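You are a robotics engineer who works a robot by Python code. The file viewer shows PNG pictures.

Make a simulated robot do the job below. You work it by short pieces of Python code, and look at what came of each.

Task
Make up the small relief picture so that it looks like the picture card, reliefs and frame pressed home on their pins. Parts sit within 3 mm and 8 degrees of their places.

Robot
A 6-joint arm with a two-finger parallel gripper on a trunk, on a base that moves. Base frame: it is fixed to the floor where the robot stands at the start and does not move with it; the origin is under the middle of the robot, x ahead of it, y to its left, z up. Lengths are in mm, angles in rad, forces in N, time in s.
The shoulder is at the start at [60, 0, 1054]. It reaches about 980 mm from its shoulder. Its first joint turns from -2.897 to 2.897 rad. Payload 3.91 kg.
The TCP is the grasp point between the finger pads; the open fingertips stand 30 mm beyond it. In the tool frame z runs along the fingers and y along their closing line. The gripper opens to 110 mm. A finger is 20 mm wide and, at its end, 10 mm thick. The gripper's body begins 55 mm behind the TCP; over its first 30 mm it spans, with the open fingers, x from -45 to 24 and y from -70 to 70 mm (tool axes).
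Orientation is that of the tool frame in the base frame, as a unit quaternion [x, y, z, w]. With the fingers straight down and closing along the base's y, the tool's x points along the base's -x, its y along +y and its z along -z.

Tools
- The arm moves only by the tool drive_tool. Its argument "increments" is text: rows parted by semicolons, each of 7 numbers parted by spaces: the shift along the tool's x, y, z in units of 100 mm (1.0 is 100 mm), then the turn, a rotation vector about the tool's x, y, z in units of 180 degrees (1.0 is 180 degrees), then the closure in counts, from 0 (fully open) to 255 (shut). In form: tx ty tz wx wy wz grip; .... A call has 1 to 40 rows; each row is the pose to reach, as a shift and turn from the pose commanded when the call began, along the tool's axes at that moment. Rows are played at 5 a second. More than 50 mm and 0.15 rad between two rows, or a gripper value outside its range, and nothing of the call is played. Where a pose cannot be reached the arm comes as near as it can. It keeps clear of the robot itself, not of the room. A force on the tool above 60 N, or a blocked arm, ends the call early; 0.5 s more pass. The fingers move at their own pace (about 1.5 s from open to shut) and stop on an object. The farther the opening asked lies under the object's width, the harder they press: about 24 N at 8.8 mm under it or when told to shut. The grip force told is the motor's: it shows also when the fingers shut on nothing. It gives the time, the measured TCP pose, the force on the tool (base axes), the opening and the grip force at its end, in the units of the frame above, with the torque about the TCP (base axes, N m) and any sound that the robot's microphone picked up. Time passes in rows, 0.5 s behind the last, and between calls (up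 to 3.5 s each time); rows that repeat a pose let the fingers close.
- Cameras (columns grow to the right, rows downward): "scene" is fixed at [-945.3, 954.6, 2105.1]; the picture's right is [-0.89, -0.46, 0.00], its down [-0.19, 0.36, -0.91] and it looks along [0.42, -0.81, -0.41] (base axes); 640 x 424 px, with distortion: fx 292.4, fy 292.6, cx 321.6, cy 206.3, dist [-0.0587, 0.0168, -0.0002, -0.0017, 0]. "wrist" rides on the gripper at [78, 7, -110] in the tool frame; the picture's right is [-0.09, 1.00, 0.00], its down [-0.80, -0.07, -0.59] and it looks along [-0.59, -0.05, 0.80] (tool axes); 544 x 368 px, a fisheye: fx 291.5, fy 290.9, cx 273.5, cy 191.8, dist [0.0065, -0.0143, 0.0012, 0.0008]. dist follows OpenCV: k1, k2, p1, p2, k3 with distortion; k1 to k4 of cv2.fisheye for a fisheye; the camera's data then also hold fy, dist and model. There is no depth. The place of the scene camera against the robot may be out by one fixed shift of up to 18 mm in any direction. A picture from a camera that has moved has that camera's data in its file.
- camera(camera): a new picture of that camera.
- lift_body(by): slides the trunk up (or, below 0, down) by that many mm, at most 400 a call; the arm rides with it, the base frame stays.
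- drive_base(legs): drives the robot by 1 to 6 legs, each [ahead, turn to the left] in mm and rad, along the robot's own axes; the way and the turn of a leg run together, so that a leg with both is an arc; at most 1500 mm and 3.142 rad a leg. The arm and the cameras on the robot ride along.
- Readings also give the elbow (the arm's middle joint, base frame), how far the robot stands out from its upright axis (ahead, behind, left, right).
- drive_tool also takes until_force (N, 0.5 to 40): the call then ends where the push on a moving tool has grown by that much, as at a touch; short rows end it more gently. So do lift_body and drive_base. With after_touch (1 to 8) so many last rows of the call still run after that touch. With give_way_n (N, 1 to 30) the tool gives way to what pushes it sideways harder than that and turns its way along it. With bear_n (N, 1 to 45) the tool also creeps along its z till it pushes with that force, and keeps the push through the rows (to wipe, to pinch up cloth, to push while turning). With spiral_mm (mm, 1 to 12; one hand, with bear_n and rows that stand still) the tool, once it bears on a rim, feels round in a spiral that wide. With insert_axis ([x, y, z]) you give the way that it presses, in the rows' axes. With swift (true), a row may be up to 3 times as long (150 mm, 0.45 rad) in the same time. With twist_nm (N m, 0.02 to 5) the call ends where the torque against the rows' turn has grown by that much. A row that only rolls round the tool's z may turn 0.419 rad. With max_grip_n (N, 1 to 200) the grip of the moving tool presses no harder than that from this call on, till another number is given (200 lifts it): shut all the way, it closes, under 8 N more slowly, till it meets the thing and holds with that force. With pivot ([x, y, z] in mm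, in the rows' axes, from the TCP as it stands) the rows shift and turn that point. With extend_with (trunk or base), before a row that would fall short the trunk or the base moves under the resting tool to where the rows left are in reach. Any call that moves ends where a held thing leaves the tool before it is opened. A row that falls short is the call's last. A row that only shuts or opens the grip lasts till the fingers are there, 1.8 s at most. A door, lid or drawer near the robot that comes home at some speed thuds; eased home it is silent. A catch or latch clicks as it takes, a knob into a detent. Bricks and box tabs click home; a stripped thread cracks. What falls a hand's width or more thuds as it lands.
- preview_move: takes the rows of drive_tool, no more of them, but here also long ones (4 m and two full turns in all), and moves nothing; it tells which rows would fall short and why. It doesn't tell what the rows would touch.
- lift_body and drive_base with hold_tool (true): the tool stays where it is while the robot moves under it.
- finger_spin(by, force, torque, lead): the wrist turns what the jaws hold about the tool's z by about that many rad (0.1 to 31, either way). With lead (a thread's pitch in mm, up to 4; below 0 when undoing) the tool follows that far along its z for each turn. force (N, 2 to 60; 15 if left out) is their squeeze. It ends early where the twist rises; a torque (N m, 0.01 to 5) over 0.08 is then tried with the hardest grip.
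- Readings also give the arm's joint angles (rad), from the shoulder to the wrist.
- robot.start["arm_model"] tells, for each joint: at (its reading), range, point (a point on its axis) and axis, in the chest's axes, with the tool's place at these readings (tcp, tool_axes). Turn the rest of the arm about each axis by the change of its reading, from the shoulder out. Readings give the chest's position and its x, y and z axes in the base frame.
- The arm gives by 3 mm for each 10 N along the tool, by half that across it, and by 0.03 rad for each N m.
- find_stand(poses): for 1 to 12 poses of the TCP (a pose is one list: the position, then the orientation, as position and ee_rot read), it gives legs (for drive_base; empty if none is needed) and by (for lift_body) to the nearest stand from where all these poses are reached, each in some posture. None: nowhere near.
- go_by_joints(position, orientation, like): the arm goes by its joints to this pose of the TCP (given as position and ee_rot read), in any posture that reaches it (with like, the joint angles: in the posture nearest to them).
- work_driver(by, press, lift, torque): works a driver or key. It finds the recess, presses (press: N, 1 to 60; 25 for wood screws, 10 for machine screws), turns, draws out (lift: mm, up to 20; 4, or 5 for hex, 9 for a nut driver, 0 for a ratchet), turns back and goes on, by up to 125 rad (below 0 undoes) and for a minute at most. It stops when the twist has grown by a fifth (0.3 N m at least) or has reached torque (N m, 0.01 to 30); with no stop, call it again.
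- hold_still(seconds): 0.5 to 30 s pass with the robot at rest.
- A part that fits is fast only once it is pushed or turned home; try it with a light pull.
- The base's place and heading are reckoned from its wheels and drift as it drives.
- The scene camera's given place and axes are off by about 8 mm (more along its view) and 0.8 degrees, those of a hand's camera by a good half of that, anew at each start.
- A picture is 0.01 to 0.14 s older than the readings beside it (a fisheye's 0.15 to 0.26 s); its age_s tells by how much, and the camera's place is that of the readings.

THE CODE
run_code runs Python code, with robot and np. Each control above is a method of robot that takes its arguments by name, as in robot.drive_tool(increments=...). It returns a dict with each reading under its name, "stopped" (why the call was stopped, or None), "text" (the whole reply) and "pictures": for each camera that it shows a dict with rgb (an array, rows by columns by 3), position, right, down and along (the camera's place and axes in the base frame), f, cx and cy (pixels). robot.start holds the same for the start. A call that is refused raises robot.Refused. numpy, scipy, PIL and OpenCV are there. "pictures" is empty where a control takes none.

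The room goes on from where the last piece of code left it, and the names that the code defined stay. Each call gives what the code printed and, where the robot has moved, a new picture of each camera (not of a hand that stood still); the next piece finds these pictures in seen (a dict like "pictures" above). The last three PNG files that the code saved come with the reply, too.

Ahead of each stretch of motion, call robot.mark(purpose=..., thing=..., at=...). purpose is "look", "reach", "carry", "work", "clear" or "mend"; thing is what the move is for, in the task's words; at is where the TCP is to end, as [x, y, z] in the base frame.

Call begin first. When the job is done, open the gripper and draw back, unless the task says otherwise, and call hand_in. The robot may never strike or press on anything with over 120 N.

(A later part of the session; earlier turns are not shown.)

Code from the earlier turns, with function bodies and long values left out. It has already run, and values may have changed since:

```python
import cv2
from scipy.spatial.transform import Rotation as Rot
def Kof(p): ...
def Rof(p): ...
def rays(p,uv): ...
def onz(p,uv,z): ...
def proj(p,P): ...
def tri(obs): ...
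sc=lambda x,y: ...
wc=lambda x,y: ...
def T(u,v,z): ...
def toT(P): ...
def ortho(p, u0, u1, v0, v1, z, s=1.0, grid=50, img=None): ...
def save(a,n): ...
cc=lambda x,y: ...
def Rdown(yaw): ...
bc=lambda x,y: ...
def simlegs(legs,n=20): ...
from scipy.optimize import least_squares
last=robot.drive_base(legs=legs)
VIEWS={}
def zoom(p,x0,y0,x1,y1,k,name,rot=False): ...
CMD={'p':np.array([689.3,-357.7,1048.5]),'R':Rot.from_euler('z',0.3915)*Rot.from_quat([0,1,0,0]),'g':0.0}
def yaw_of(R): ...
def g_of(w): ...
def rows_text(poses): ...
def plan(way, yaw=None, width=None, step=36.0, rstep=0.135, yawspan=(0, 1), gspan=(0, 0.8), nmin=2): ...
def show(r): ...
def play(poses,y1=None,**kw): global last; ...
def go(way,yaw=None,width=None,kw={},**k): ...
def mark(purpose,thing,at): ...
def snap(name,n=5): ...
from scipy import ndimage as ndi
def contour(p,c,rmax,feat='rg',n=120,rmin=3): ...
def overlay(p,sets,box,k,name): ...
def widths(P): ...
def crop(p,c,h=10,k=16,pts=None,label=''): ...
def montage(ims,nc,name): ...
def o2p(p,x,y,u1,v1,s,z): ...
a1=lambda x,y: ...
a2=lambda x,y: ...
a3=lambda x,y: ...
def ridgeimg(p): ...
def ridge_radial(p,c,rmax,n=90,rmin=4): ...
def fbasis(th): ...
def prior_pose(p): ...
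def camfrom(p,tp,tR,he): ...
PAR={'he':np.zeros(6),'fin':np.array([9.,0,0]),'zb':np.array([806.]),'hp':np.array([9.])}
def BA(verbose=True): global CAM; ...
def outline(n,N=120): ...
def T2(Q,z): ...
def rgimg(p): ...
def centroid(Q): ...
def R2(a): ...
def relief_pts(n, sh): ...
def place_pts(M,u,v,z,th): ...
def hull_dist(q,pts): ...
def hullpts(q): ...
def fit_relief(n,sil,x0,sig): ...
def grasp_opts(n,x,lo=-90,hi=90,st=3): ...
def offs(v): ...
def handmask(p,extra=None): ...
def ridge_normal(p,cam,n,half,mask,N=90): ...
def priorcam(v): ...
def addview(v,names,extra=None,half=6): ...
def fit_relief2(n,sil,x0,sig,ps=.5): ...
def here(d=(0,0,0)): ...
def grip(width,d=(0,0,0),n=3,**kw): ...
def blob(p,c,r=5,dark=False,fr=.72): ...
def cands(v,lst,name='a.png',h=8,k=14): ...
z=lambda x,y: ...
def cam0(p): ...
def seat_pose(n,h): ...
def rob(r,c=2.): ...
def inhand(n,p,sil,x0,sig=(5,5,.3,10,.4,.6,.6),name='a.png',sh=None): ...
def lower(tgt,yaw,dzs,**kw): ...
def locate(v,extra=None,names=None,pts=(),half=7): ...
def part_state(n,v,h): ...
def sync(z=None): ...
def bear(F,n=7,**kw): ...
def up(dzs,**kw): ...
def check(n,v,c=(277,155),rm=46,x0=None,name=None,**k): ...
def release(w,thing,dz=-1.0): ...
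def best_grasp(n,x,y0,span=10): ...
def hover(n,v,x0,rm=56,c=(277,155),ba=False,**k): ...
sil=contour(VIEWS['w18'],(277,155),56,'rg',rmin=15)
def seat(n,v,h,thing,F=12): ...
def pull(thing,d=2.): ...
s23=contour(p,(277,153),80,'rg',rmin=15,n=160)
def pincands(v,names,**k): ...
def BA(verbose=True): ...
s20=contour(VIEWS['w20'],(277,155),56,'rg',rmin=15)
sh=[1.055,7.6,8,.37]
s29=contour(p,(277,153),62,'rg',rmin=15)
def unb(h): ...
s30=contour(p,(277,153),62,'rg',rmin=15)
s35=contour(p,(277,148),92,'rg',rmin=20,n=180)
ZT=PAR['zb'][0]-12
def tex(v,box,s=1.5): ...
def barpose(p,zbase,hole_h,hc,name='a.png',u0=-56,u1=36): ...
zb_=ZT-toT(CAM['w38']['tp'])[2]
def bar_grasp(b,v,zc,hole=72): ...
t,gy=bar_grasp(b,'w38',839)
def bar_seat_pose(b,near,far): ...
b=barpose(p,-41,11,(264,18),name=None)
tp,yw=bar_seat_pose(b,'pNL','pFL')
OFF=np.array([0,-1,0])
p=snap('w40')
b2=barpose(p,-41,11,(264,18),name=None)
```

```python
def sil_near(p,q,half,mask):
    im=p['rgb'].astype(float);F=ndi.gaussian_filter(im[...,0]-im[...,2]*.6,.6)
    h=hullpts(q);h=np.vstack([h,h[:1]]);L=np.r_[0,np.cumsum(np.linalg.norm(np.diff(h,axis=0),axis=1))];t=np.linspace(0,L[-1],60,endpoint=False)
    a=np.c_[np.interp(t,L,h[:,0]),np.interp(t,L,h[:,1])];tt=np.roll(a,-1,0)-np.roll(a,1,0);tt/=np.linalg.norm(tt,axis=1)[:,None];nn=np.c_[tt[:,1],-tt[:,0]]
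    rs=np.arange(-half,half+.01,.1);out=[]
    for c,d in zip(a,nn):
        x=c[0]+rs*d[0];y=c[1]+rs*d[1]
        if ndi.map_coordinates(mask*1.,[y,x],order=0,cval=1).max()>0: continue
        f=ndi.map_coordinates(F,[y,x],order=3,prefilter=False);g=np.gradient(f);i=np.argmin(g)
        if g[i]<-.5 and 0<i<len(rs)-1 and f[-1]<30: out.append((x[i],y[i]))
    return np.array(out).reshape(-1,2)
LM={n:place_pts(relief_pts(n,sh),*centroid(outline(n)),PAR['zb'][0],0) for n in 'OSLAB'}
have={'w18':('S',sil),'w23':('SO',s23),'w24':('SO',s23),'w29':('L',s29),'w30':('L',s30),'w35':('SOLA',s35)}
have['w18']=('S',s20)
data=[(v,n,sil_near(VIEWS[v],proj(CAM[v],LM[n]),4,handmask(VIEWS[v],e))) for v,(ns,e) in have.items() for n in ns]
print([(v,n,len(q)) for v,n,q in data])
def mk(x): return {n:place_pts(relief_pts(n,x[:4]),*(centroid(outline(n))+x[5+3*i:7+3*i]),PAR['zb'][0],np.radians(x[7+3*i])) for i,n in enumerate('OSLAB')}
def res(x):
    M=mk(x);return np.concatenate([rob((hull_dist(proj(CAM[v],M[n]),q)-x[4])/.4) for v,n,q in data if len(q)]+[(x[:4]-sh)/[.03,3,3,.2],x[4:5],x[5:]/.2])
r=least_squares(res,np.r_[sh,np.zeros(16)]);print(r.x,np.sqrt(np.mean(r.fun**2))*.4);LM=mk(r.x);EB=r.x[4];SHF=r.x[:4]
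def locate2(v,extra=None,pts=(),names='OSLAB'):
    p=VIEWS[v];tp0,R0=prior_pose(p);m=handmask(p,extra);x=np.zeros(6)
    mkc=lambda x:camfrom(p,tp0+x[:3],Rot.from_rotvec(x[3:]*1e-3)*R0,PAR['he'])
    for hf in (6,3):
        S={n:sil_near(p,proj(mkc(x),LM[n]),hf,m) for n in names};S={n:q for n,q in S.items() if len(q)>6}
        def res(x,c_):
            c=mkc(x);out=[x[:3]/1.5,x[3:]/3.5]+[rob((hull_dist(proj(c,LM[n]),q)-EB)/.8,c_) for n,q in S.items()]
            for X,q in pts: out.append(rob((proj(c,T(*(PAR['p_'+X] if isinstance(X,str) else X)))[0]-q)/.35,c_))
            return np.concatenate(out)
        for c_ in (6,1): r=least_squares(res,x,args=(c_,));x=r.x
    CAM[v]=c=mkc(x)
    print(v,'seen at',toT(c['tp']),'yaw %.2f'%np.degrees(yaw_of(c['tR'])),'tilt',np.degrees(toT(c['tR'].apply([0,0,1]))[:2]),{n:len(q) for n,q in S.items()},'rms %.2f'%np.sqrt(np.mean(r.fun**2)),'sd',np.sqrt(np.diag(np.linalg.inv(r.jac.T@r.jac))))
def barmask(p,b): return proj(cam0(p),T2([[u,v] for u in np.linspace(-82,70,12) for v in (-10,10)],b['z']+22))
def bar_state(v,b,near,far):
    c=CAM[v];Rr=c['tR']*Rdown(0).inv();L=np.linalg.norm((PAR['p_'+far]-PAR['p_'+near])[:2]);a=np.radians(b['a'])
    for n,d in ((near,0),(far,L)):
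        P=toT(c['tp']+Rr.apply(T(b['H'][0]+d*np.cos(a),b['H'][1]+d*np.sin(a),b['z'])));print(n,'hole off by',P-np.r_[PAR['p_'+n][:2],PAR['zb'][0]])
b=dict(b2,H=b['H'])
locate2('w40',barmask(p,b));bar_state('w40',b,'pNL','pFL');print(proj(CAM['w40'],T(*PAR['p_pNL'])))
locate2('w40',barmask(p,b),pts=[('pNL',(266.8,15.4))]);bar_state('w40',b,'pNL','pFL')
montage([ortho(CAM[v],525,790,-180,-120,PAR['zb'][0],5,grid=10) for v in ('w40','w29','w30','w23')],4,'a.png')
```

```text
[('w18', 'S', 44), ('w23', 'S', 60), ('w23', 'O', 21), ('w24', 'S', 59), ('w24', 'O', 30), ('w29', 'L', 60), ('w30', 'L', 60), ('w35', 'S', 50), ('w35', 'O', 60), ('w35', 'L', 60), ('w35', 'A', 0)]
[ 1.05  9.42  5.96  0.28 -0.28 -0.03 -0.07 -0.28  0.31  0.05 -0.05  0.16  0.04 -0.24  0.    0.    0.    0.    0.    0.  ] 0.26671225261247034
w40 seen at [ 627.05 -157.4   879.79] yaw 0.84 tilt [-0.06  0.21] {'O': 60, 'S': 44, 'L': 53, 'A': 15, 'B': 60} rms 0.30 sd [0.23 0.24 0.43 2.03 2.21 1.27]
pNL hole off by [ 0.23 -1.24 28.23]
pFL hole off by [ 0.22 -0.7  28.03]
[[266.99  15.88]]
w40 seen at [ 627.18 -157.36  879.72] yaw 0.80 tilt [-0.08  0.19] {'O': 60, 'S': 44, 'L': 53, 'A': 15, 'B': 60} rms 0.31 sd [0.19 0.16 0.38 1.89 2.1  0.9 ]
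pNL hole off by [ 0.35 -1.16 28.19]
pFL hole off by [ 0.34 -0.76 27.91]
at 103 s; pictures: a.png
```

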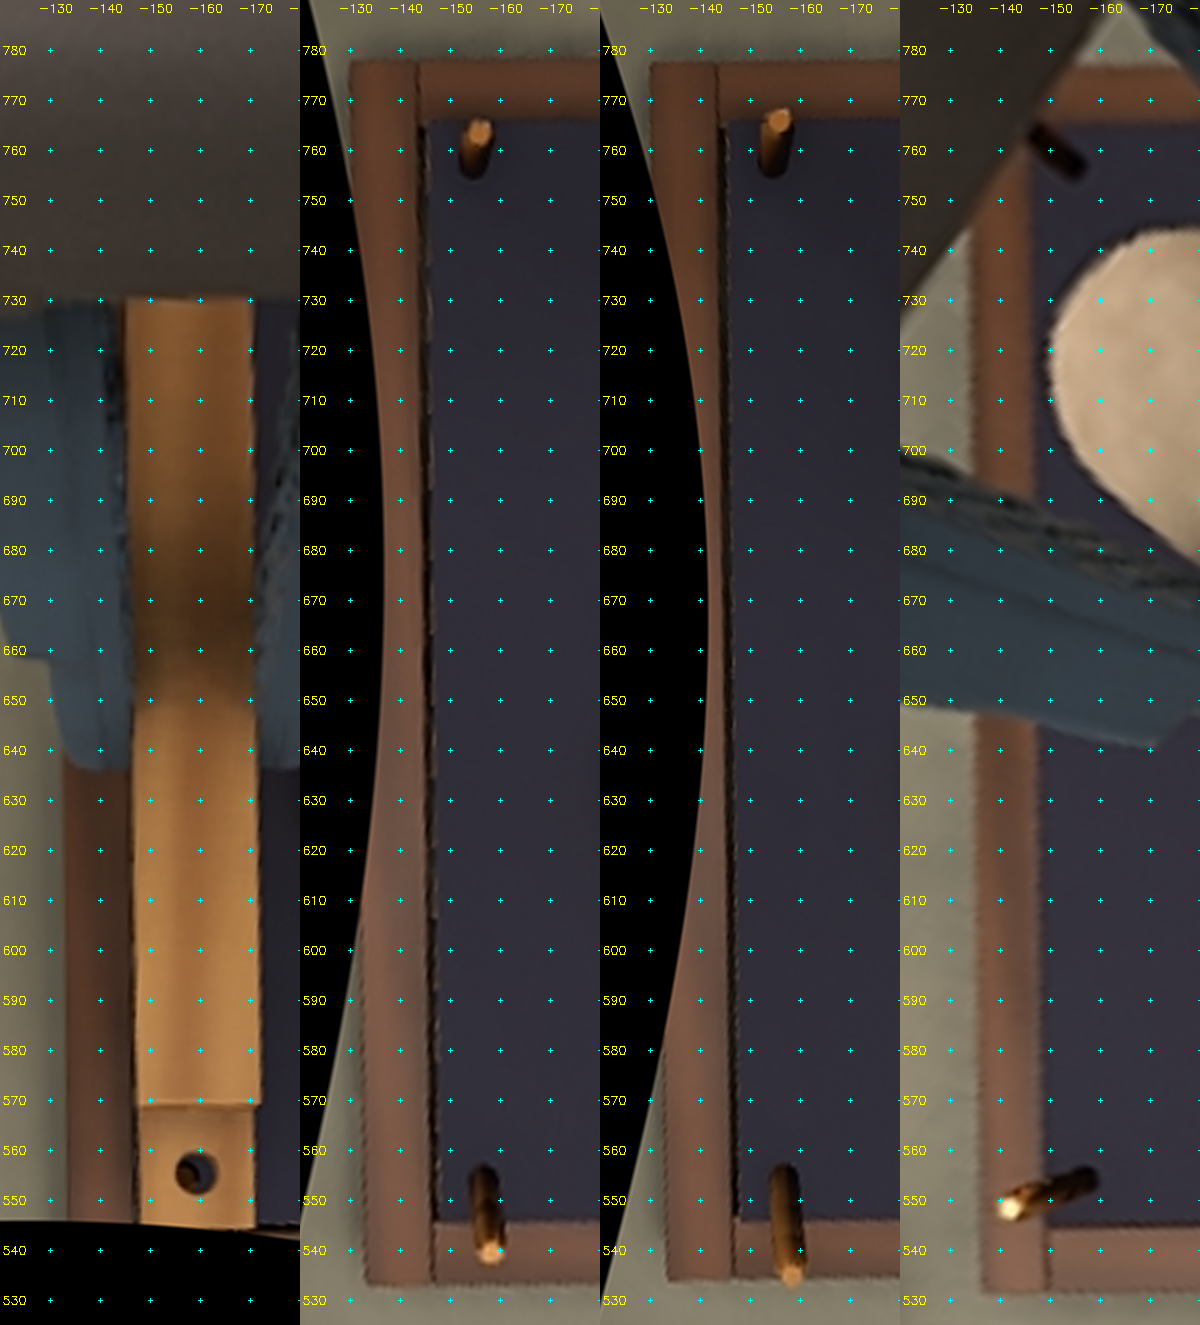

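```python
def bar_seat(v,b,near,far,thing,F=17):
    tp,yw=bar_seat_pose(b,near,far);o,dy=offs(v);mark('work','press the %s home on its pins'%thing,tp)
    yw=np.degrees(CMD['yaw'])+((yw+dy-np.degrees(CMD['yaw'])+180)%360-180)
    top=toT(CAM[v]['tp'])[2]-tp[2]
    r=lower(tp+o,yw,[d for d in (30,26,23,21,19,17,15,13) if d<top-1.5],until_force=4)
    if r['stopped'] or np.abs(r['wrist_torque']).max()>.17: 
        if r['stopped']: sync()
        return r
    r=lower(tp+o,yw,[10,7,4.5,2.5,.5,-1,-2.5,-4,-5.5,-7,-8.5,-10],until_force=F);sync();return r
r=bar_seat('w40',b,'pNL','pFL','left short frame bar')
p=snap('w41');p['nocmd']=True
locate2('w41',barmask(p,b));bar_state('w41',b,'pNL','pFL');barpose(p,-41,11,(264,18));
```

```text
t 104.7 pos [ 626.69 -154.94  865.4 ] cmd [ 626.37 -156.07  864.54] yaw 0.85 cmd 0.56 tilt [0.16 0.2 ] F [ 2.43 -0.18 -0.8 ] M [ 0.03 -0.05 -0.01] w 17.0 22.1 stop None
   j [-0.241, 0.469, 0.0, 2.25, 0.003, 0.421, 0.206] trunk [-479.0, 131.0] {"joints allow a turn about the tool's z of": [2.793, -3.142]}
t 107.4 pos [ 626.02 -154.98  852.9 ] cmd [ 626.37 -156.07  841.54] yaw 0.85 cmd 0.56 tilt [0.04 0.22] F [-0.53 -0.21  1.7 ] M [ 0.02  0.11 -0.02] w 17.0 22.5 stop stopped in row 11: the force on the tool changed by as much as was asked; the commanded pose now lies on the row's line, as far along as the tool got
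   j [-0.241, 0.503, 0.0, 2.25, 0.003, 0.391, 0.204] trunk [-479.0, 131.0] {"joints allow a turn about the tool's z of": [2.793, -3.142], 'stopped in row 11': "the force on the tool changed by as much as was asked; the commanded pose now lies on the row's line, as far along as the tool got"}
w41 seen at [ 626.27 -155.54  853.03] yaw 0.86 tilt [-0.01  0.34] {'O': 55, 'S': 37, 'L': 51, 'B': 44} rms 0.31 sd [0.23 0.25 0.48 2.15 2.19 1.28]
pNL hole off by [-0.52  0.69  1.41]
pFL hole off by [-0.53  1.32  1.39]
bar: edges 8.96 -8.81 width 17.77 angles [-0.08 -0.1 ] hole [-73.19   0.14 -30.  ] line at hole 0.18
at 107 s; pictures: scene, wrist, a.png
```

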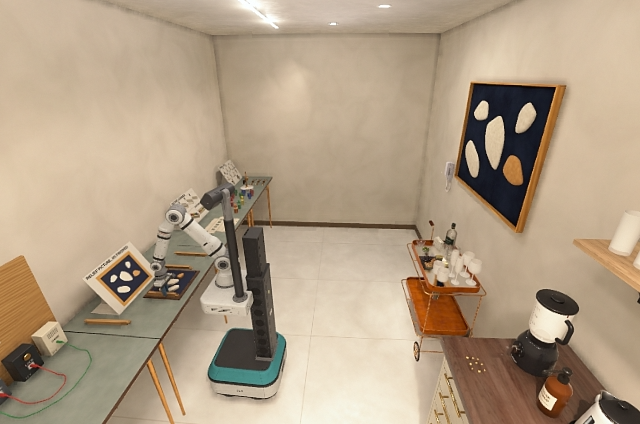

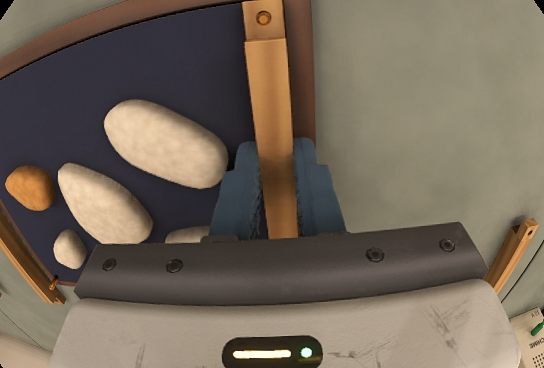

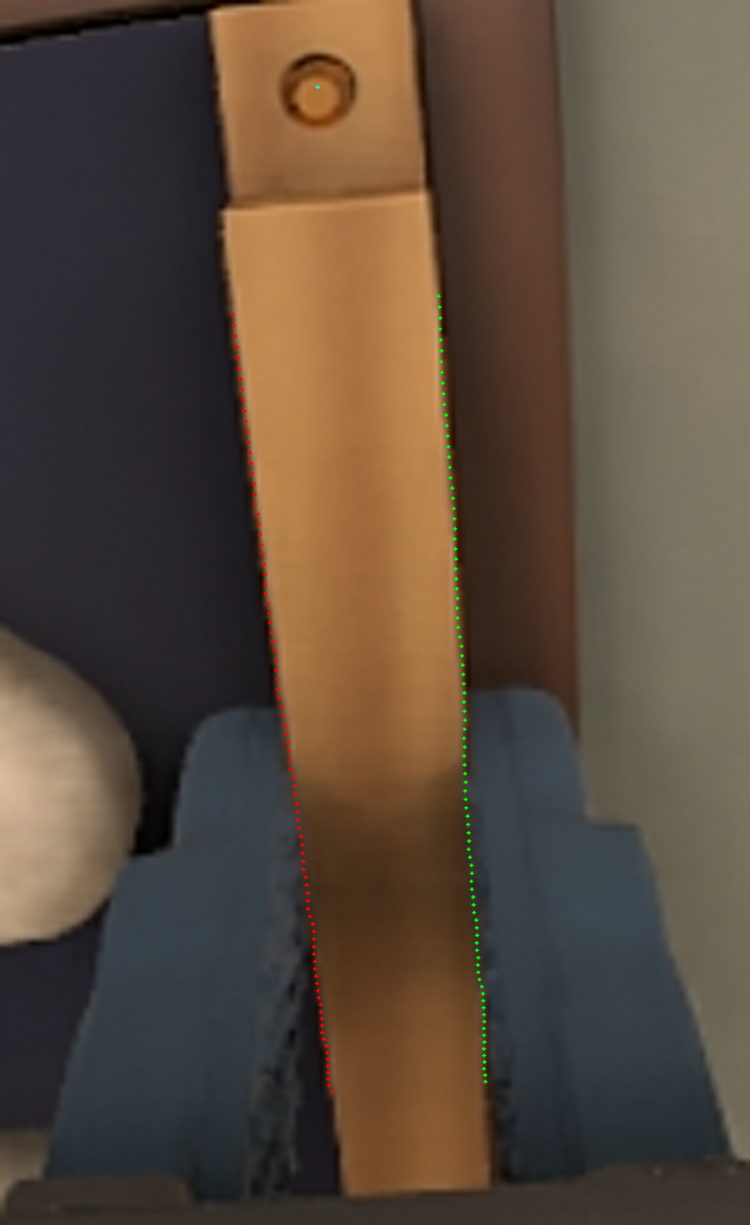

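```python
r=up([-2,-4,-6,-8,-9.5,-11,-12.5,-14,-15.5],until_force=30);sync()
p=snap('w42');p['nocmd']=True
locate2('w42',barmask(p,b));bar_state('w42',b,'pNL','pFL');barpose(p,-41,11,(264,18),name=None);
def scenezoom(name='b.png'):
    im=np.mean([robot.camera(camera='scene')['pictures']['scene']['rgb'].astype(float) for i in range(5)],0).astype(np.uint8);zoom(im,75,225,225,340,8,name)
scenezoom()
```

```text
t 109.5 pos [ 627.18 -154.07  846.2 ] cmd [ 626.37 -156.07  836.89] yaw 0.85 cmd 0.56 tilt [0.27 0.18] F [-0.61 -0.39 22.1 ] M [0.   0.05 0.01] w 17.5 23.3 stop None
   j [-0.241, 0.524, 0.0, 2.246, 0.003, 0.368, 0.206] trunk [-479.0, 131.0] {"joints allow a turn about the tool's z of": [2.793, -3.142]}
w42 seen at [ 626.65 -155.57  846.92] yaw 0.84 tilt [0.25 0.38] {'O': 50, 'S': 39, 'L': 51, 'B': 42} rms 0.35 sd [0.23 0.25 0.46 2.14 2.15 1.3 ]
pNL hole off by [ 0.05  0.71 -5.04]
pFL hole off by [ 0.05  1.25 -4.12]
bar: edges 9.26 -9.47 width 18.72 angles [ 0.05 -0.02] hole [-73.43  -0.17 -30.  ] line at hole -0.12
at 110 s; pictures: scene, wrist, b.png
```

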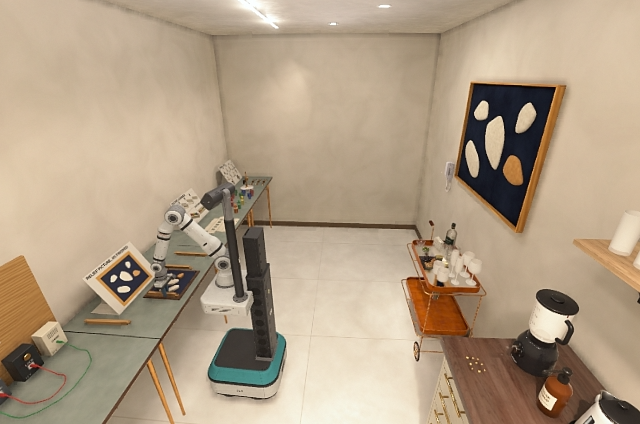

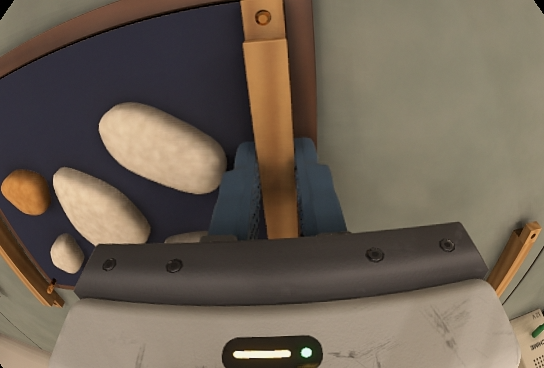

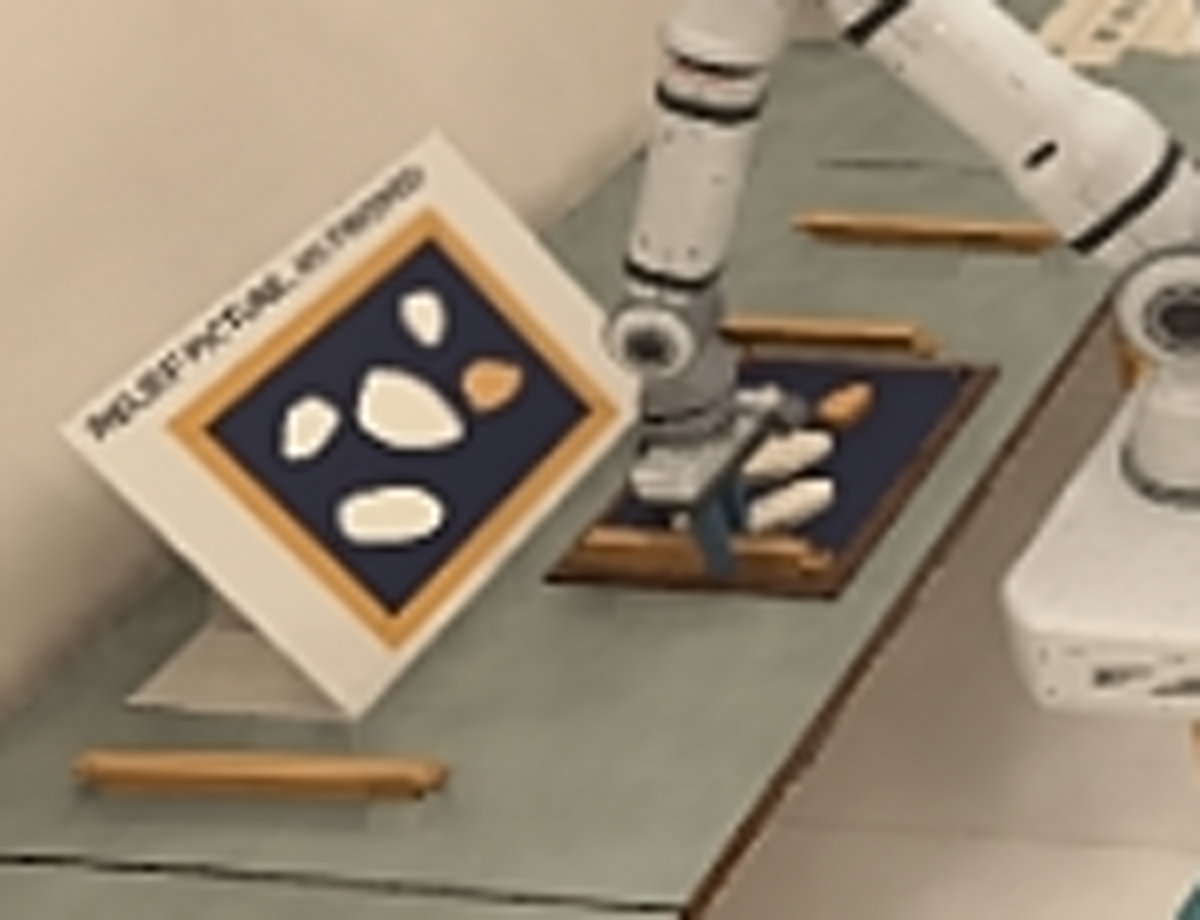

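```python
mark('work','check the left short frame bar with a light pull',here((0,0,10)))
r=up([3,6,7.5])
f=r['wrist_force'][2];d=.4*f+1.3;print(d)
r=up([d/2,d,d])
p=snap('w43');p['nocmd']=True
locate2('w43',barmask(p,b));barpose(p,-35,11,(264,18),name=None);
```

```text
t 110.3 pos [ 627.18 -154.07  846.1 ] cmd [ 626.37 -156.07  847.07] yaw 0.85 cmd 0.56 tilt [0.27 0.18] F [0.39 0.16 1.1 ] M [-0.01 -0.2  -0.02] w 17.0 22.4 stop None
   j [-0.241, 0.52, 0.0, 2.25, 0.002, 0.367, 0.206] trunk [-479.0, 131.0] {"joints allow a turn about the tool's z of": [2.793, -3.142]}
1.7400000000000002
t 111.0 pos [ 627.61 -156.11  847.1 ] cmd [ 626.37 -156.07  848.81] yaw 0.85 cmd 0.56 tilt [0.04 0.22] F [ 0.85  0.94 -0.3 ] M [ 0.02 -0.12 -0.02] w 17.0 22.3 stop None
   j [-0.237, 0.518, 0.0, 2.251, 0.007, 0.372, 0.199] trunk [-479.0, 131.0] {"joints allow a turn about the tool's z of": [2.793, -3.142]}
w43 seen at [ 626.62 -155.48  846.02] yaw 0.84 tilt [0.15 0.39] {'O': 50, 'S': 39, 'L': 51, 'B': 42} rms 0.32 sd [0.23 0.25 0.46 2.13 2.14 1.29]
bar: edges 9.04 -8.94 width 17.98 angles [-0.07 -0.06] hole [-73.64   0.07 -24.  ] line at hole 0.13
at 111 s; pictures: scene, wrist
```

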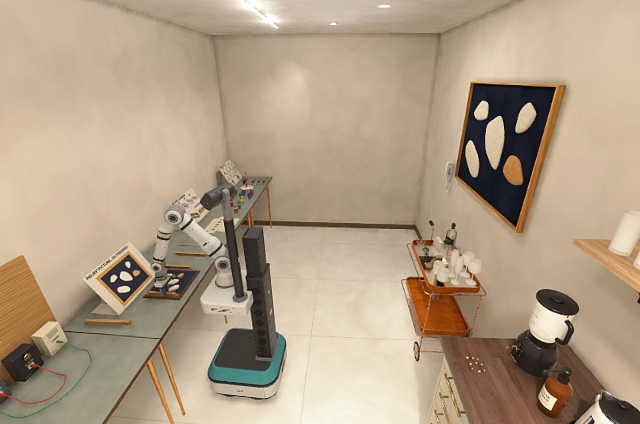

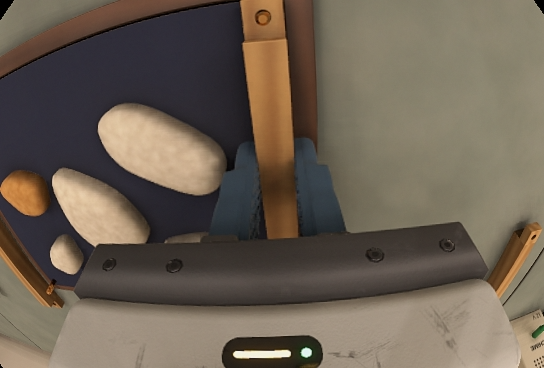

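```python
r=up([.7,1.3,1.3,1.3])
p=snap('w44');p['nocmd']=True
locate2('w44',barmask(p,b));barpose(p,-35,11,(264,18),name=None);
def shift(v1,v2,box):
    x0,y0,x1,y1=box;g=lambda v:VIEWS[v]['rgb'][y0:y1,x0:x1].astype(np.float32).mean(2)
    M=np.eye(2,3,dtype=np.float32);_,M=cv2.findTransformECC(g(v1),g(v2),M,cv2.MOTION_TRANSLATION);return M[:,2]
for a_,b_ in (('w42','w43'),('w43','w44')): print([shift(a_,b_,bx) for bx in ((85,90,200,200),(0,160,55,225),(480,210,544,300),(245,0,282,60))])
```

```text
t 111.9 pos [ 626.51 -155.63  847.8 ] cmd [ 626.37 -156.07  850.11] yaw 0.85 cmd 0.56 tilt [0.02 0.11] F [-0.04 -0.09  0.3 ] M [-0.   -0.01  0.02] w 17.0 22.1 stop None
   j [-0.239, 0.515, 0.0, 2.25, 0.005, 0.379, 0.202] trunk [-479.0, 131.0] {'mean force': [0.27, 0.39, -0.51], "joints allow a turn about the tool's z of": [2.793, -3.142]}
w44 seen at [ 626.79 -156.06  847.88] yaw 0.79 tilt [-0.04  0.34] {'O': 52, 'S': 39, 'L': 51, 'B': 42} rms 0.33 sd [0.23 0.24 0.46 2.14 2.15 1.28]
bar: edges 9.09 -8.93 width 18.02 angles [-0.04 -0.02] hole [-73.77  -0.07 -24.  ] line at hole 0.12
[array([-0.92,  0.89], dtype=float32), array([-0.86,  0.81], dtype=float32), array([0.6 , 0.65], dtype=float32), array([-0.01, -0.08], dtype=float32)]
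[array([ 2.45, -1.74], dtype=float32), array([ 1.98, -1.41], dtype=float32), array([-0.51, -0.54], dtype=float32), array([ 0.08, -0.15], dtype=float32)]
at 112 s; pictures: scene, wrist
```

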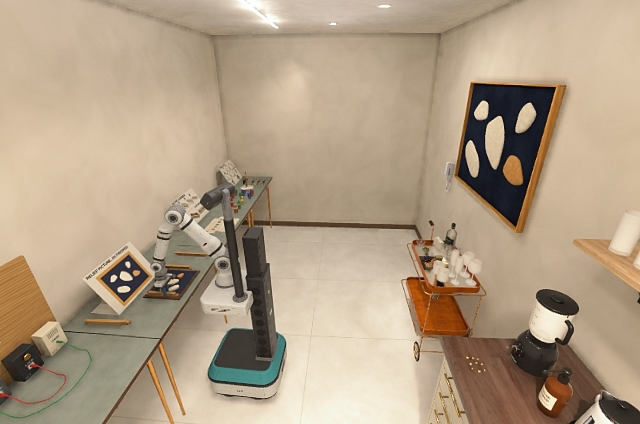

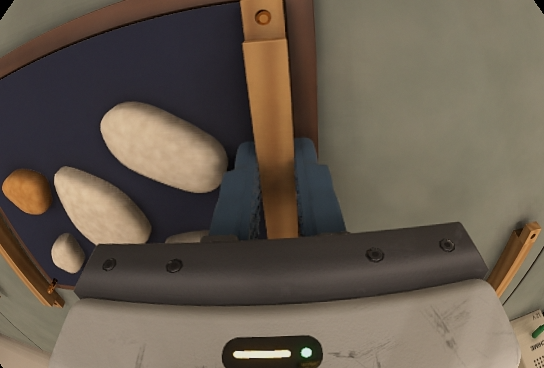

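```python
sync(848.2)
mid=(PAR['p_pNL']+PAR['p_pFL'])/2
mark('work','press the left short frame bar home with the fingertips',(mid[0],mid[1],864))
R=CMD['R'];c0=here();P=lambda f,z:T(c0[0]+f*(mid[0]-c0[0]),c0[1]+f*(mid[1]-c0[1]),z)
play([(P(0,846.7),R,255),(P(0,846.7),R,g_of(25)),(P(0,846.7),R,g_of(25)),(P(0.05,854),R,g_of(25)),(P(.3,865),R,g_of(25)),(P(.65,873),R,g_of(25)),(P(.9,875),R,g_of(12)),(P(1,873),R,255),(P(1,870),R,255)])
r=up([-3,-6,-9,-12,-15,-17.5,-20,-22,-24,-26,-28],until_force=40);sync()
p=snap('w45');p['nocmd']=True
locate2('w45',barmask(p,dict(z=-53)));
```

```text
t 114.4 pos [ 655.1  -155.08  869.3 ] cmd [ 655.71 -155.73  870.  ] yaw 0.63 cmd 0.56 tilt [0.02 0.11] F [ 0.42 -0.29  0.6 ] M [-0.01  0.02 -0.02] w 0.0 17.9 stop None
   j [-0.225, 0.503, 0.0, 2.161, 0.005, 0.478, 0.192] trunk [-479.0, 131.0] {"joints allow a turn about the tool's z of": [2.793, -3.142]}
t 116.7 pos [ 657.81 -154.85  864.1 ] cmd [ 655.71 -155.73  842.  ] yaw 0.63 cmd 0.56 tilt [0.14 0.09] F [ 2.53 -1.21  5.3 ] M [-0.04 -0.05  0.03] w 0.0 18.2 stop stopped in row 9: the force on the tool changed by as much as was asked; the commanded pose now lies on the row's line, as far along as the tool got
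   j [-0.225, 0.518, 0.0, 2.155, 0.003, 0.466, 0.194] trunk [-479.0, 131.0] {"joints allow a turn about the tool's z of": [2.793, -3.142], 'stopped in row 9': "the force on the tool changed by as much as was asked; the commanded pose now lies on the row's line, as far along as the tool got"}
w45 seen at [ 658.52 -155.07  863.59] yaw 0.61 tilt [0.08 0.27] {'O': 47, 'S': 60, 'L': 60, 'A': 48, 'B': 60} rms 0.29 sd [0.17 0.15 0.29 1.63 1.89 0.99]
at 117 s; pictures: scene, wrist
```

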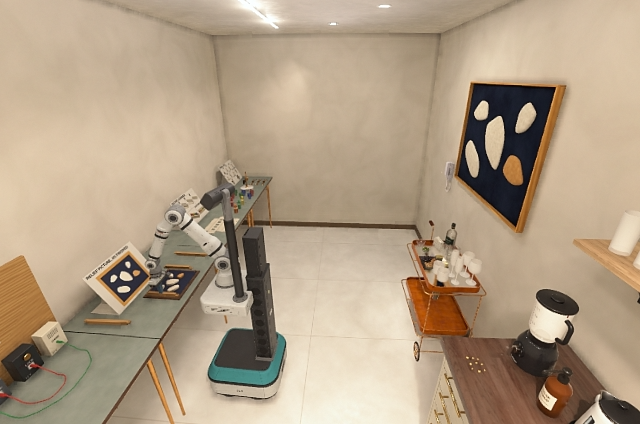

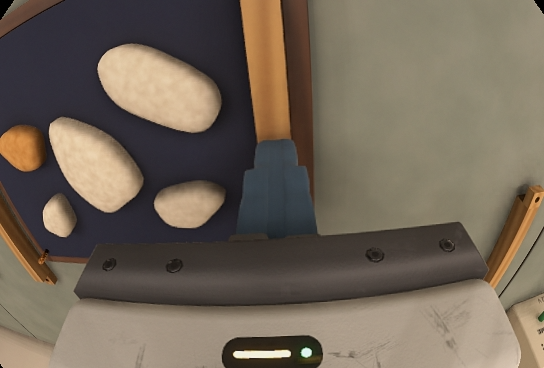

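```python
mark('reach','right short frame bar',(689,-465.6,839))
go([here((0,0,55)),(689,-460,930),(689,-466,875)],0.5,34,gspan=(.1,.8),step=42)
p=snap('w46');CAM['w46']=priorcam('w46')
locate2('w46')
b=barpose(p,ZT-toT(CAM['w46']['tp'])[2],11,proj(CAM['w46'],T(*PAR['p_SH']))[0])
```

```text
t 119.2 pos [ 688.22 -465.1   872.5 ] cmd [ 689. -466.  875.] yaw 0.74 cmd 0.50 tilt [-0.04  0.36] F [-1.02 -0.1   0.1 ] M [-0.01 -0.01  0.01] w 35.0 0.0 stop None
   j [0.438, 0.611, 0.0, 1.913, 0.009, 0.621, -0.476] trunk [-479.0, 131.0] {"joints allow a turn about the tool's z of": [3.491, -2.443]}
w46 seen at [ 688.66 -466.48  874.59] yaw 0.63 tilt [0.06 0.23] {'O': 60, 'S': 60, 'A': 15, 'B': 46} rms 0.30 sd [0.27 0.24 0.44 2.43 2.45 1.44]
bar: edges 9.21 -8.84 width 18.05 angles [ 0.03 -0.1 ] hole [-72.12   0.2  -64.96] line at hole 0.23
at 119 s; pictures: scene, wrist, a.png
```

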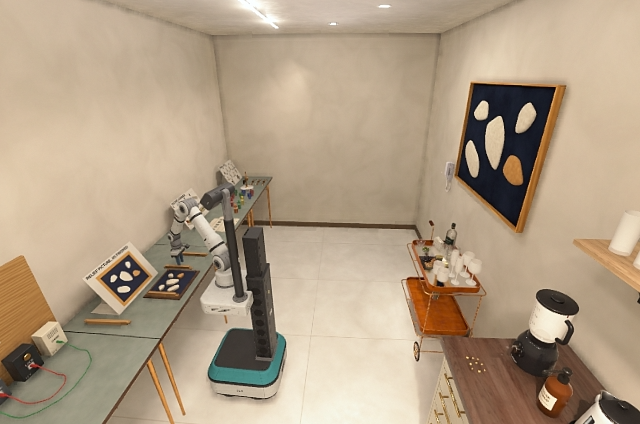

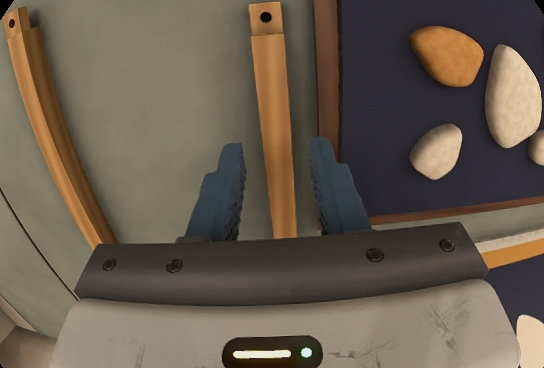

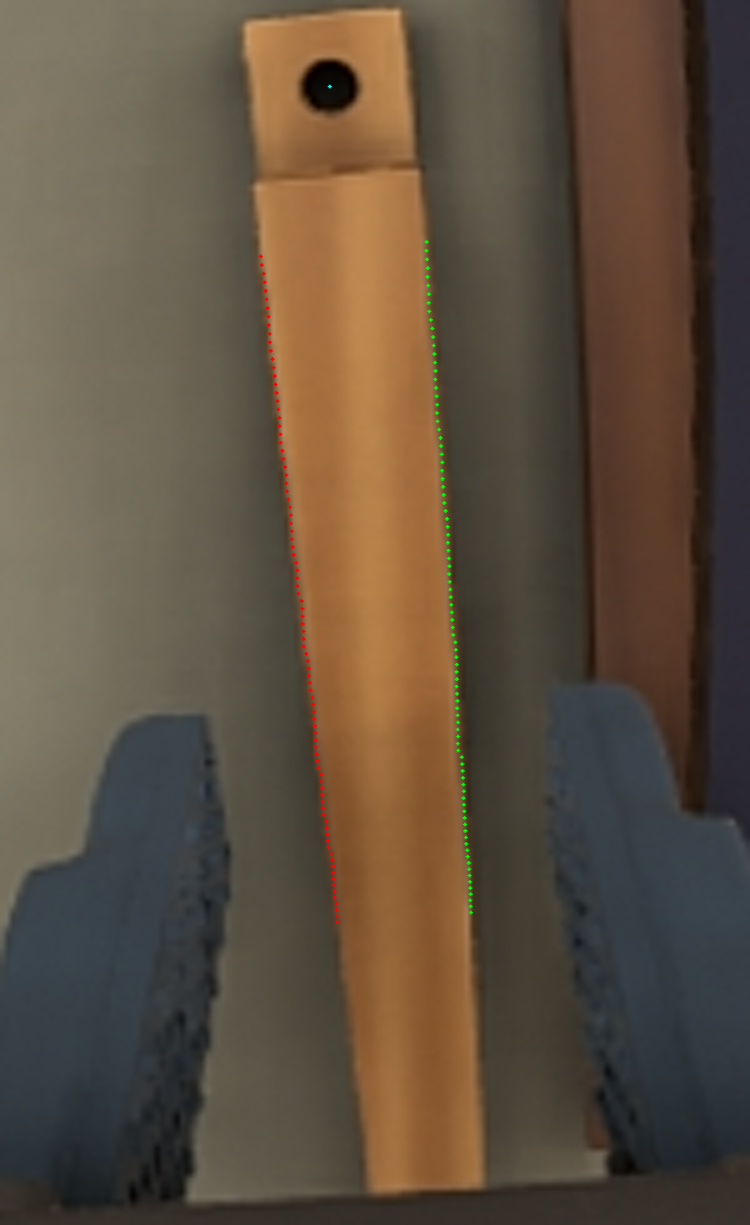

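```python
t,gy=bar_grasp(b,'w46',840);print(t,gy)
go([t],gy,28,gspan=(0,.5))
grip(0)
p=snap('w47');b=barpose(p,-41,11,(264,18),name=None)
assert 15<last['width']<19
tp,yw=bar_seat_pose(b,'pNR','pFR');print(tp,yw);OFF=np.array([0,0,0])
mark('carry','right short frame bar',tp)
go([here((0,0,70)),tp+OFF+[0,0,70],tp+OFF+[0,0,28]],yw,yawspan=(.15,.88))
p=snap('w48');b2=barpose(p,-41,11,(264,18),name=None);b=dict(b2,H=b['H'])
locate2('w48',barmask(p,b));bar_state('w48',b,'pNR','pFR');print(proj(CAM['w48'],T(*PAR['p_pNR'])))
zoom(p,225,0,305,50,14,'b.png')
```

```text
[ 688.88 -465.82  840.  ] 0.4637647634150755
t 120.1 pos [ 688.15 -464.53  837.9 ] cmd [ 688.88 -465.82  840.  ] yaw 0.74 cmd 0.46 tilt [-0.04  0.36] F [ 0.88  0.27 -0.4 ] M [ 0.03 -0.   -0.01] w 27.7 0.1 stop None
   j [0.436, 0.681, 0.0, 1.916, 0.009, 0.548, -0.475] trunk [-479.0, 131.0] {"joints allow a turn about the tool's z of": [3.491, -2.443]}
t 121.2 pos [ 688.13 -464.3   839.1 ] cmd [ 688.88 -465.82  840.  ] yaw 0.15 cmd 0.46 tilt [-0.15  0.38] F [ 0.5  -0.11 -0.3 ] M [-0.    0.02 -0.01] w 17.1 24.1 stop None
   j [0.436, 0.679, 0.0, 1.916, 0.009, 0.55, -0.466] trunk [-479.0, 131.0] {'mean force': [0.1, -0.11, 0.05], "joints allow a turn about the tool's z of": [3.491, -2.443]}
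bar: edges 9.1 -8.95 width 18.05 angles [0.33 0.19] hole [-71.64  -0.24 -30.  ] line at hole -0.25
[ 628.72 -414.39  851.63] 0.5060814493674681
t 122.9 pos [ 629.71 -412.84  879.3 ] cmd [ 628.72 -414.39  879.63] yaw 0.15 cmd 0.51 tilt [-0.15  0.38] F [ 0.41 -0.07 -0.2 ] M [ 0.01 -0.    0.01] w 17.1 23.7 stop None
   j [0.391, 0.482, 0.0, 2.159, 0.01, 0.506, -0.421] trunk [-479.0, 131.0] {"joints allow a turn about the tool's z of": [3.316, -2.618]}
bar: edges 9.07 -8.98 width 18.05 angles [0.14 0.13] hole [-71.61  -0.22 -30.  ] line at hole -0.13
w48 seen at [ 628.15 -413.49  879.67] yaw -0.00 tilt [0.02 0.26] {'O': 60, 'S': 21, 'L': 49, 'A': 51, 'B': 57} rms 0.29 sd [0.27 0.17 0.43 1.95 2.31 1.17]
pNR hole off by [-0.55  1.72 28.01]
pFR hole off by [-0.53 -0.52 28.1 ]
[[260.61  19.93]]
at 123 s; pictures: scene, wrist, b.png
```

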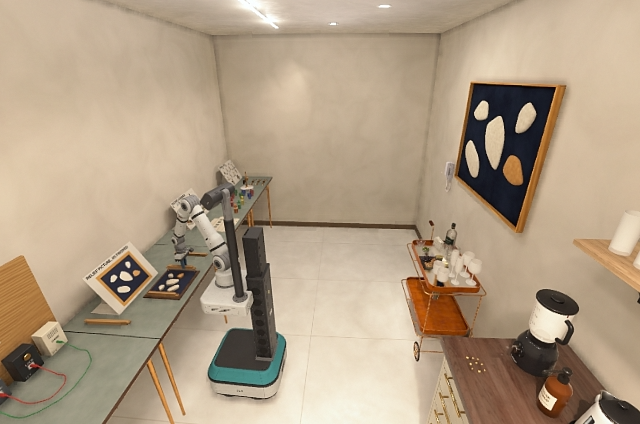

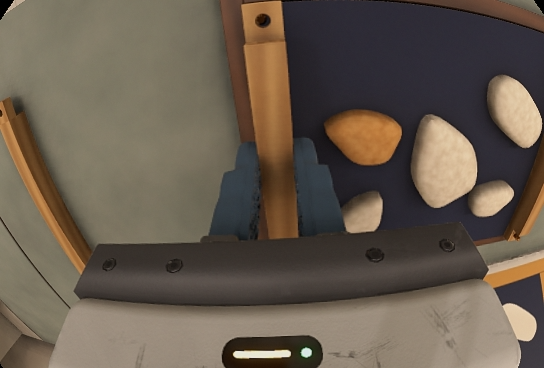

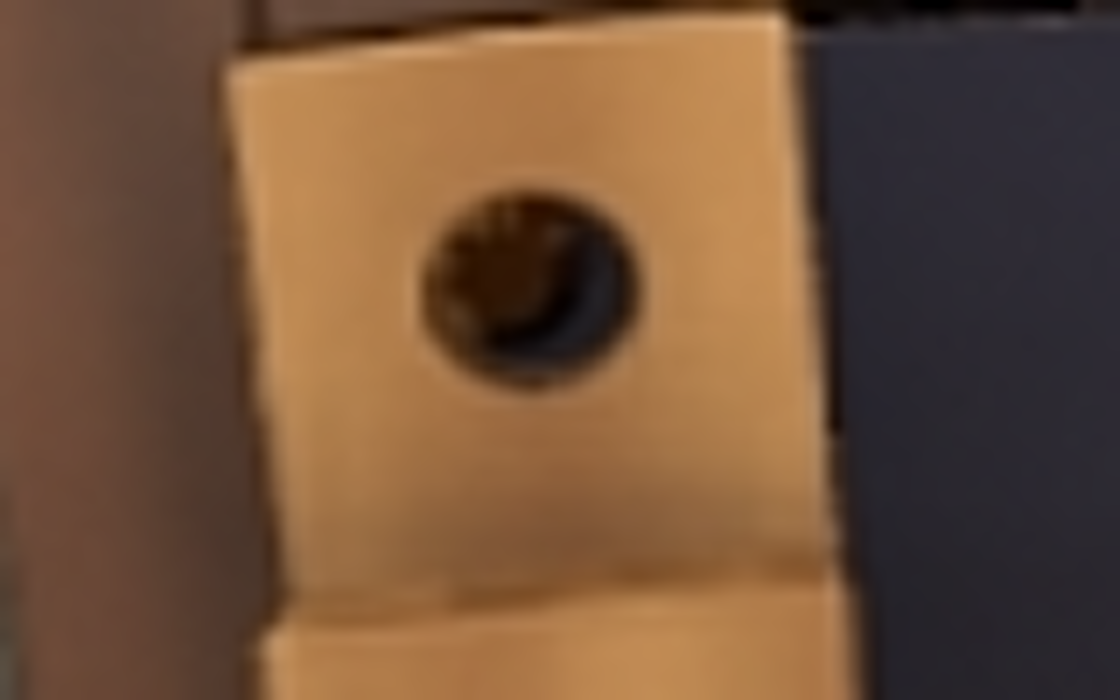

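```python
locate2('w48',barmask(p,b),pts=[('pNR',(260.5,18.9))]);bar_state('w48',b,'pNR','pFR')
def bar_near(v,b,near,far,dzs):
    tp,yw=bar_seat_pose(b,near,far);o,dy=offs(v)
    yw=np.degrees(CMD['yaw'])+((yw+dy-np.degrees(CMD['yaw'])+180)%360-180);return lower(tp+o,yw,dzs)
bar_near('w48',b,'pNR','pFR',[25,22.5])
p=snap('w49');b2=barpose(p,-41,11,(264,18),name=None);b=dict(b2,H=b['H'])
locate2('w49',barmask(p,b));bar_state('w49',b,'pNR','pFR');print(proj(CAM['w49'],T(*PAR['p_pNR'])))
zoom(p,225,0,305,50,14,'b.png')
```

```text
w48 seen at [ 628.26 -413.48  879.52] yaw 0.02 tilt [0.02 0.3 ] {'O': 60, 'S': 21, 'L': 49, 'A': 51, 'B': 57} rms 0.30 sd [0.26 0.14 0.41 1.92 2.28 1.11]
pNR hole off by [-0.45  1.73 27.87]
pFR hole off by [-0.43 -0.43 27.94]
t 123.6 pos [ 628.72 -414.37  873.8 ] cmd [ 629.17 -415.14  874.23] yaw 0.99 cmd 1.12 tilt [-0.14  0.49] F [-0.86 -0.72 -0.6 ] M [-0.01  0.02 -0.02] w 17.1 24.4 stop None
   j [0.393, 0.496, 0.0, 2.157, 0.009, 0.494, -0.436] trunk [-479.0, 131.0] {"joints allow a turn about the tool's z of": [3.316, -2.443]}
bar: edges 9.07 -8.96 width 18.03 angles [0.14 0.15] hole [-71.62  -0.23 -30.  ] line at hole -0.12
w49 seen at [ 628.63 -414.95  874.13] yaw 0.79 tilt [0.02 0.23] {'O': 60, 'S': 19, 'L': 44, 'A': 47, 'B': 56} rms 0.29 sd [0.26 0.17 0.43 1.94 2.32 1.2 ]
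pNR hole off by [-0.07 -0.75 22.47]
pFR hole off by [-0.08 -0.16 22.55]
[[265.04  19.02]]
at 124 s; pictures: scene, wrist, b.png
```

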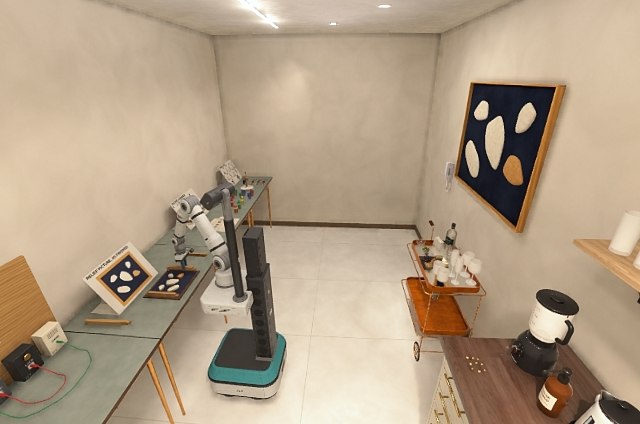

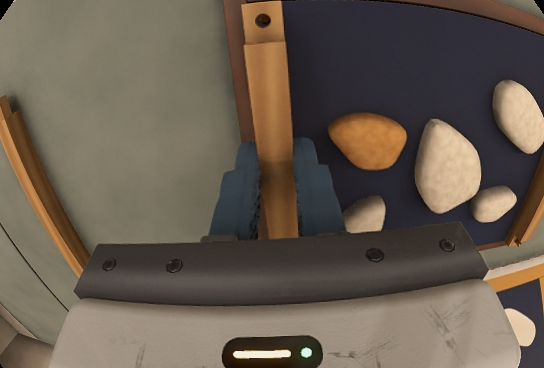

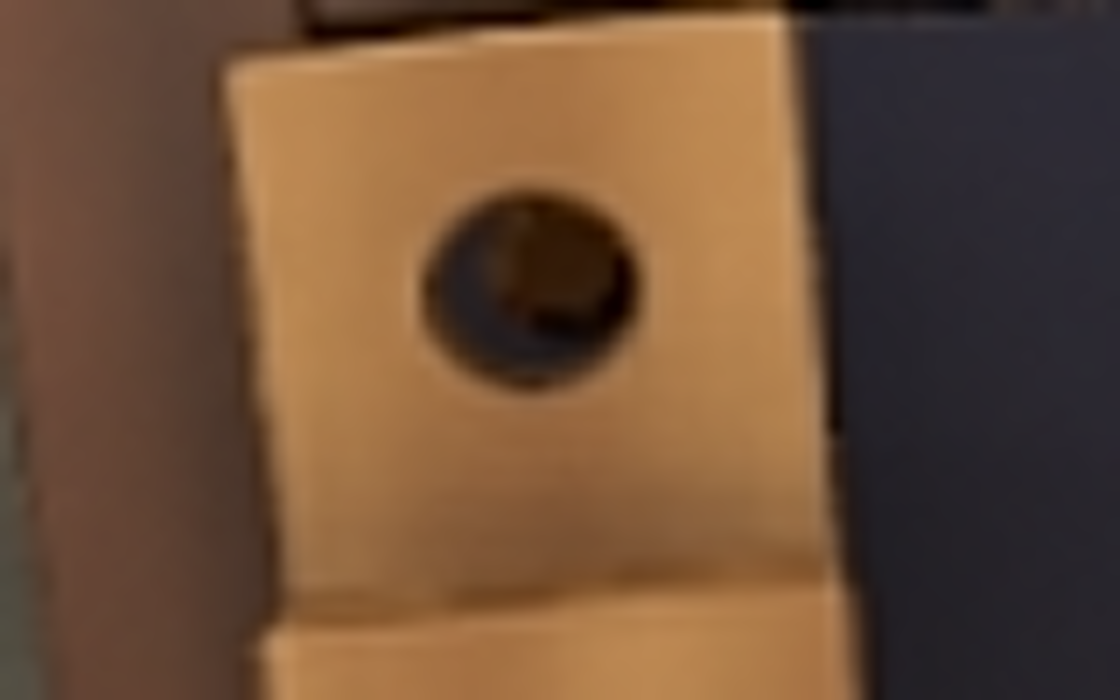

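```python
def bar_push(v,b,near,far,thing,d=(0,0),F=18):
    tp,yw=bar_seat_pose(b,near,far);o,dy=offs(v);mark('work','press the %s home on its pins'%thing,tp)
    t=here((*d,0));t[2]=tp[2]+o[2];yw=np.degrees(CMD['yaw']);top=toT(CAM[v]['tp'])[2]-tp[2]
    e=13 if 'short' in thing else 4
    r=lower(t,yw,[z for z in np.arange(e+20,e-.1,-2) if z<top-1.],until_force=4)
    if r['stopped'] or np.abs(r['wrist_torque']).max()>.2: 
        if r['stopped']: sync()
        return r
    r=lower(t,yw,[z for z in (10,7,4.5,2.5,.5,-1,-2.5,-4,-5.5,-7,-8.5,-10,-11.5) if z<e-1],until_force=F);sync();return r
r=bar_push('w49',b,'pNR','pFR','right short frame bar',(0,.4))
p=snap('w50');p['nocmd']=True
locate2('w50',barmask(p,b));bar_state('w50',b,'pNR','pFR');barpose(p,-41,11,(264,18));
```

```text
t 125.0 pos [ 628.69 -414.68  864.2 ] cmd [ 629.17 -414.74  864.74] yaw 0.87 cmd 1.12 tilt [-0.07  0.25] F [0.06 0.63 0.5 ] M [-0.04 -0.01 -0.04] w 17.1 24.0 stop None
   j [0.393, 0.517, 0.0, 2.159, 0.009, 0.469, -0.435] trunk [-479.0, 131.0] {"joints allow a turn about the tool's z of": [3.316, -2.443]}
t 127.8 pos [ 629.36 -414.65  850.6 ] cmd [ 629.17 -414.74  840.24] yaw 1.10 cmd 1.12 tilt [-0.18  0.27] F [-0.91 -1.35  1.2 ] M [-0.03  0.16 -0.04] w 17.1 24.3 stop stopped in row 12: the force on the tool changed by as much as was asked; the commanded pose now lies on the row's line, as far along as the tool got
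   j [0.393, 0.546, 0.0, 2.159, 0.01, 0.442, -0.438] trunk [-479.0, 131.0] {"joints allow a turn about the tool's z of": [3.316, -2.443], 'stopped in row 12': "the force on the tool changed by as much as was asked; the commanded pose now lies on the row's line, as far along as the tool got"}
w50 seen at [ 628.48 -415.1   850.9 ] yaw 0.74 tilt [-0.    0.21] {'O': 58, 'S': 9, 'L': 31, 'A': 47, 'B': 44} rms 0.31 sd [0.22 0.19 0.4  1.81 2.32 1.22]
pNR hole off by [-0.24 -0.86 -0.72]
pFR hole off by [-0.25 -0.43 -0.72]
bar: edges 9.05 -9.01 width 18.06 angles [-0.06 -0.17] hole [-71.69   0.01 -30.  ] line at hole 0.16
at 128 s; pictures: scene, wrist, a.png
```

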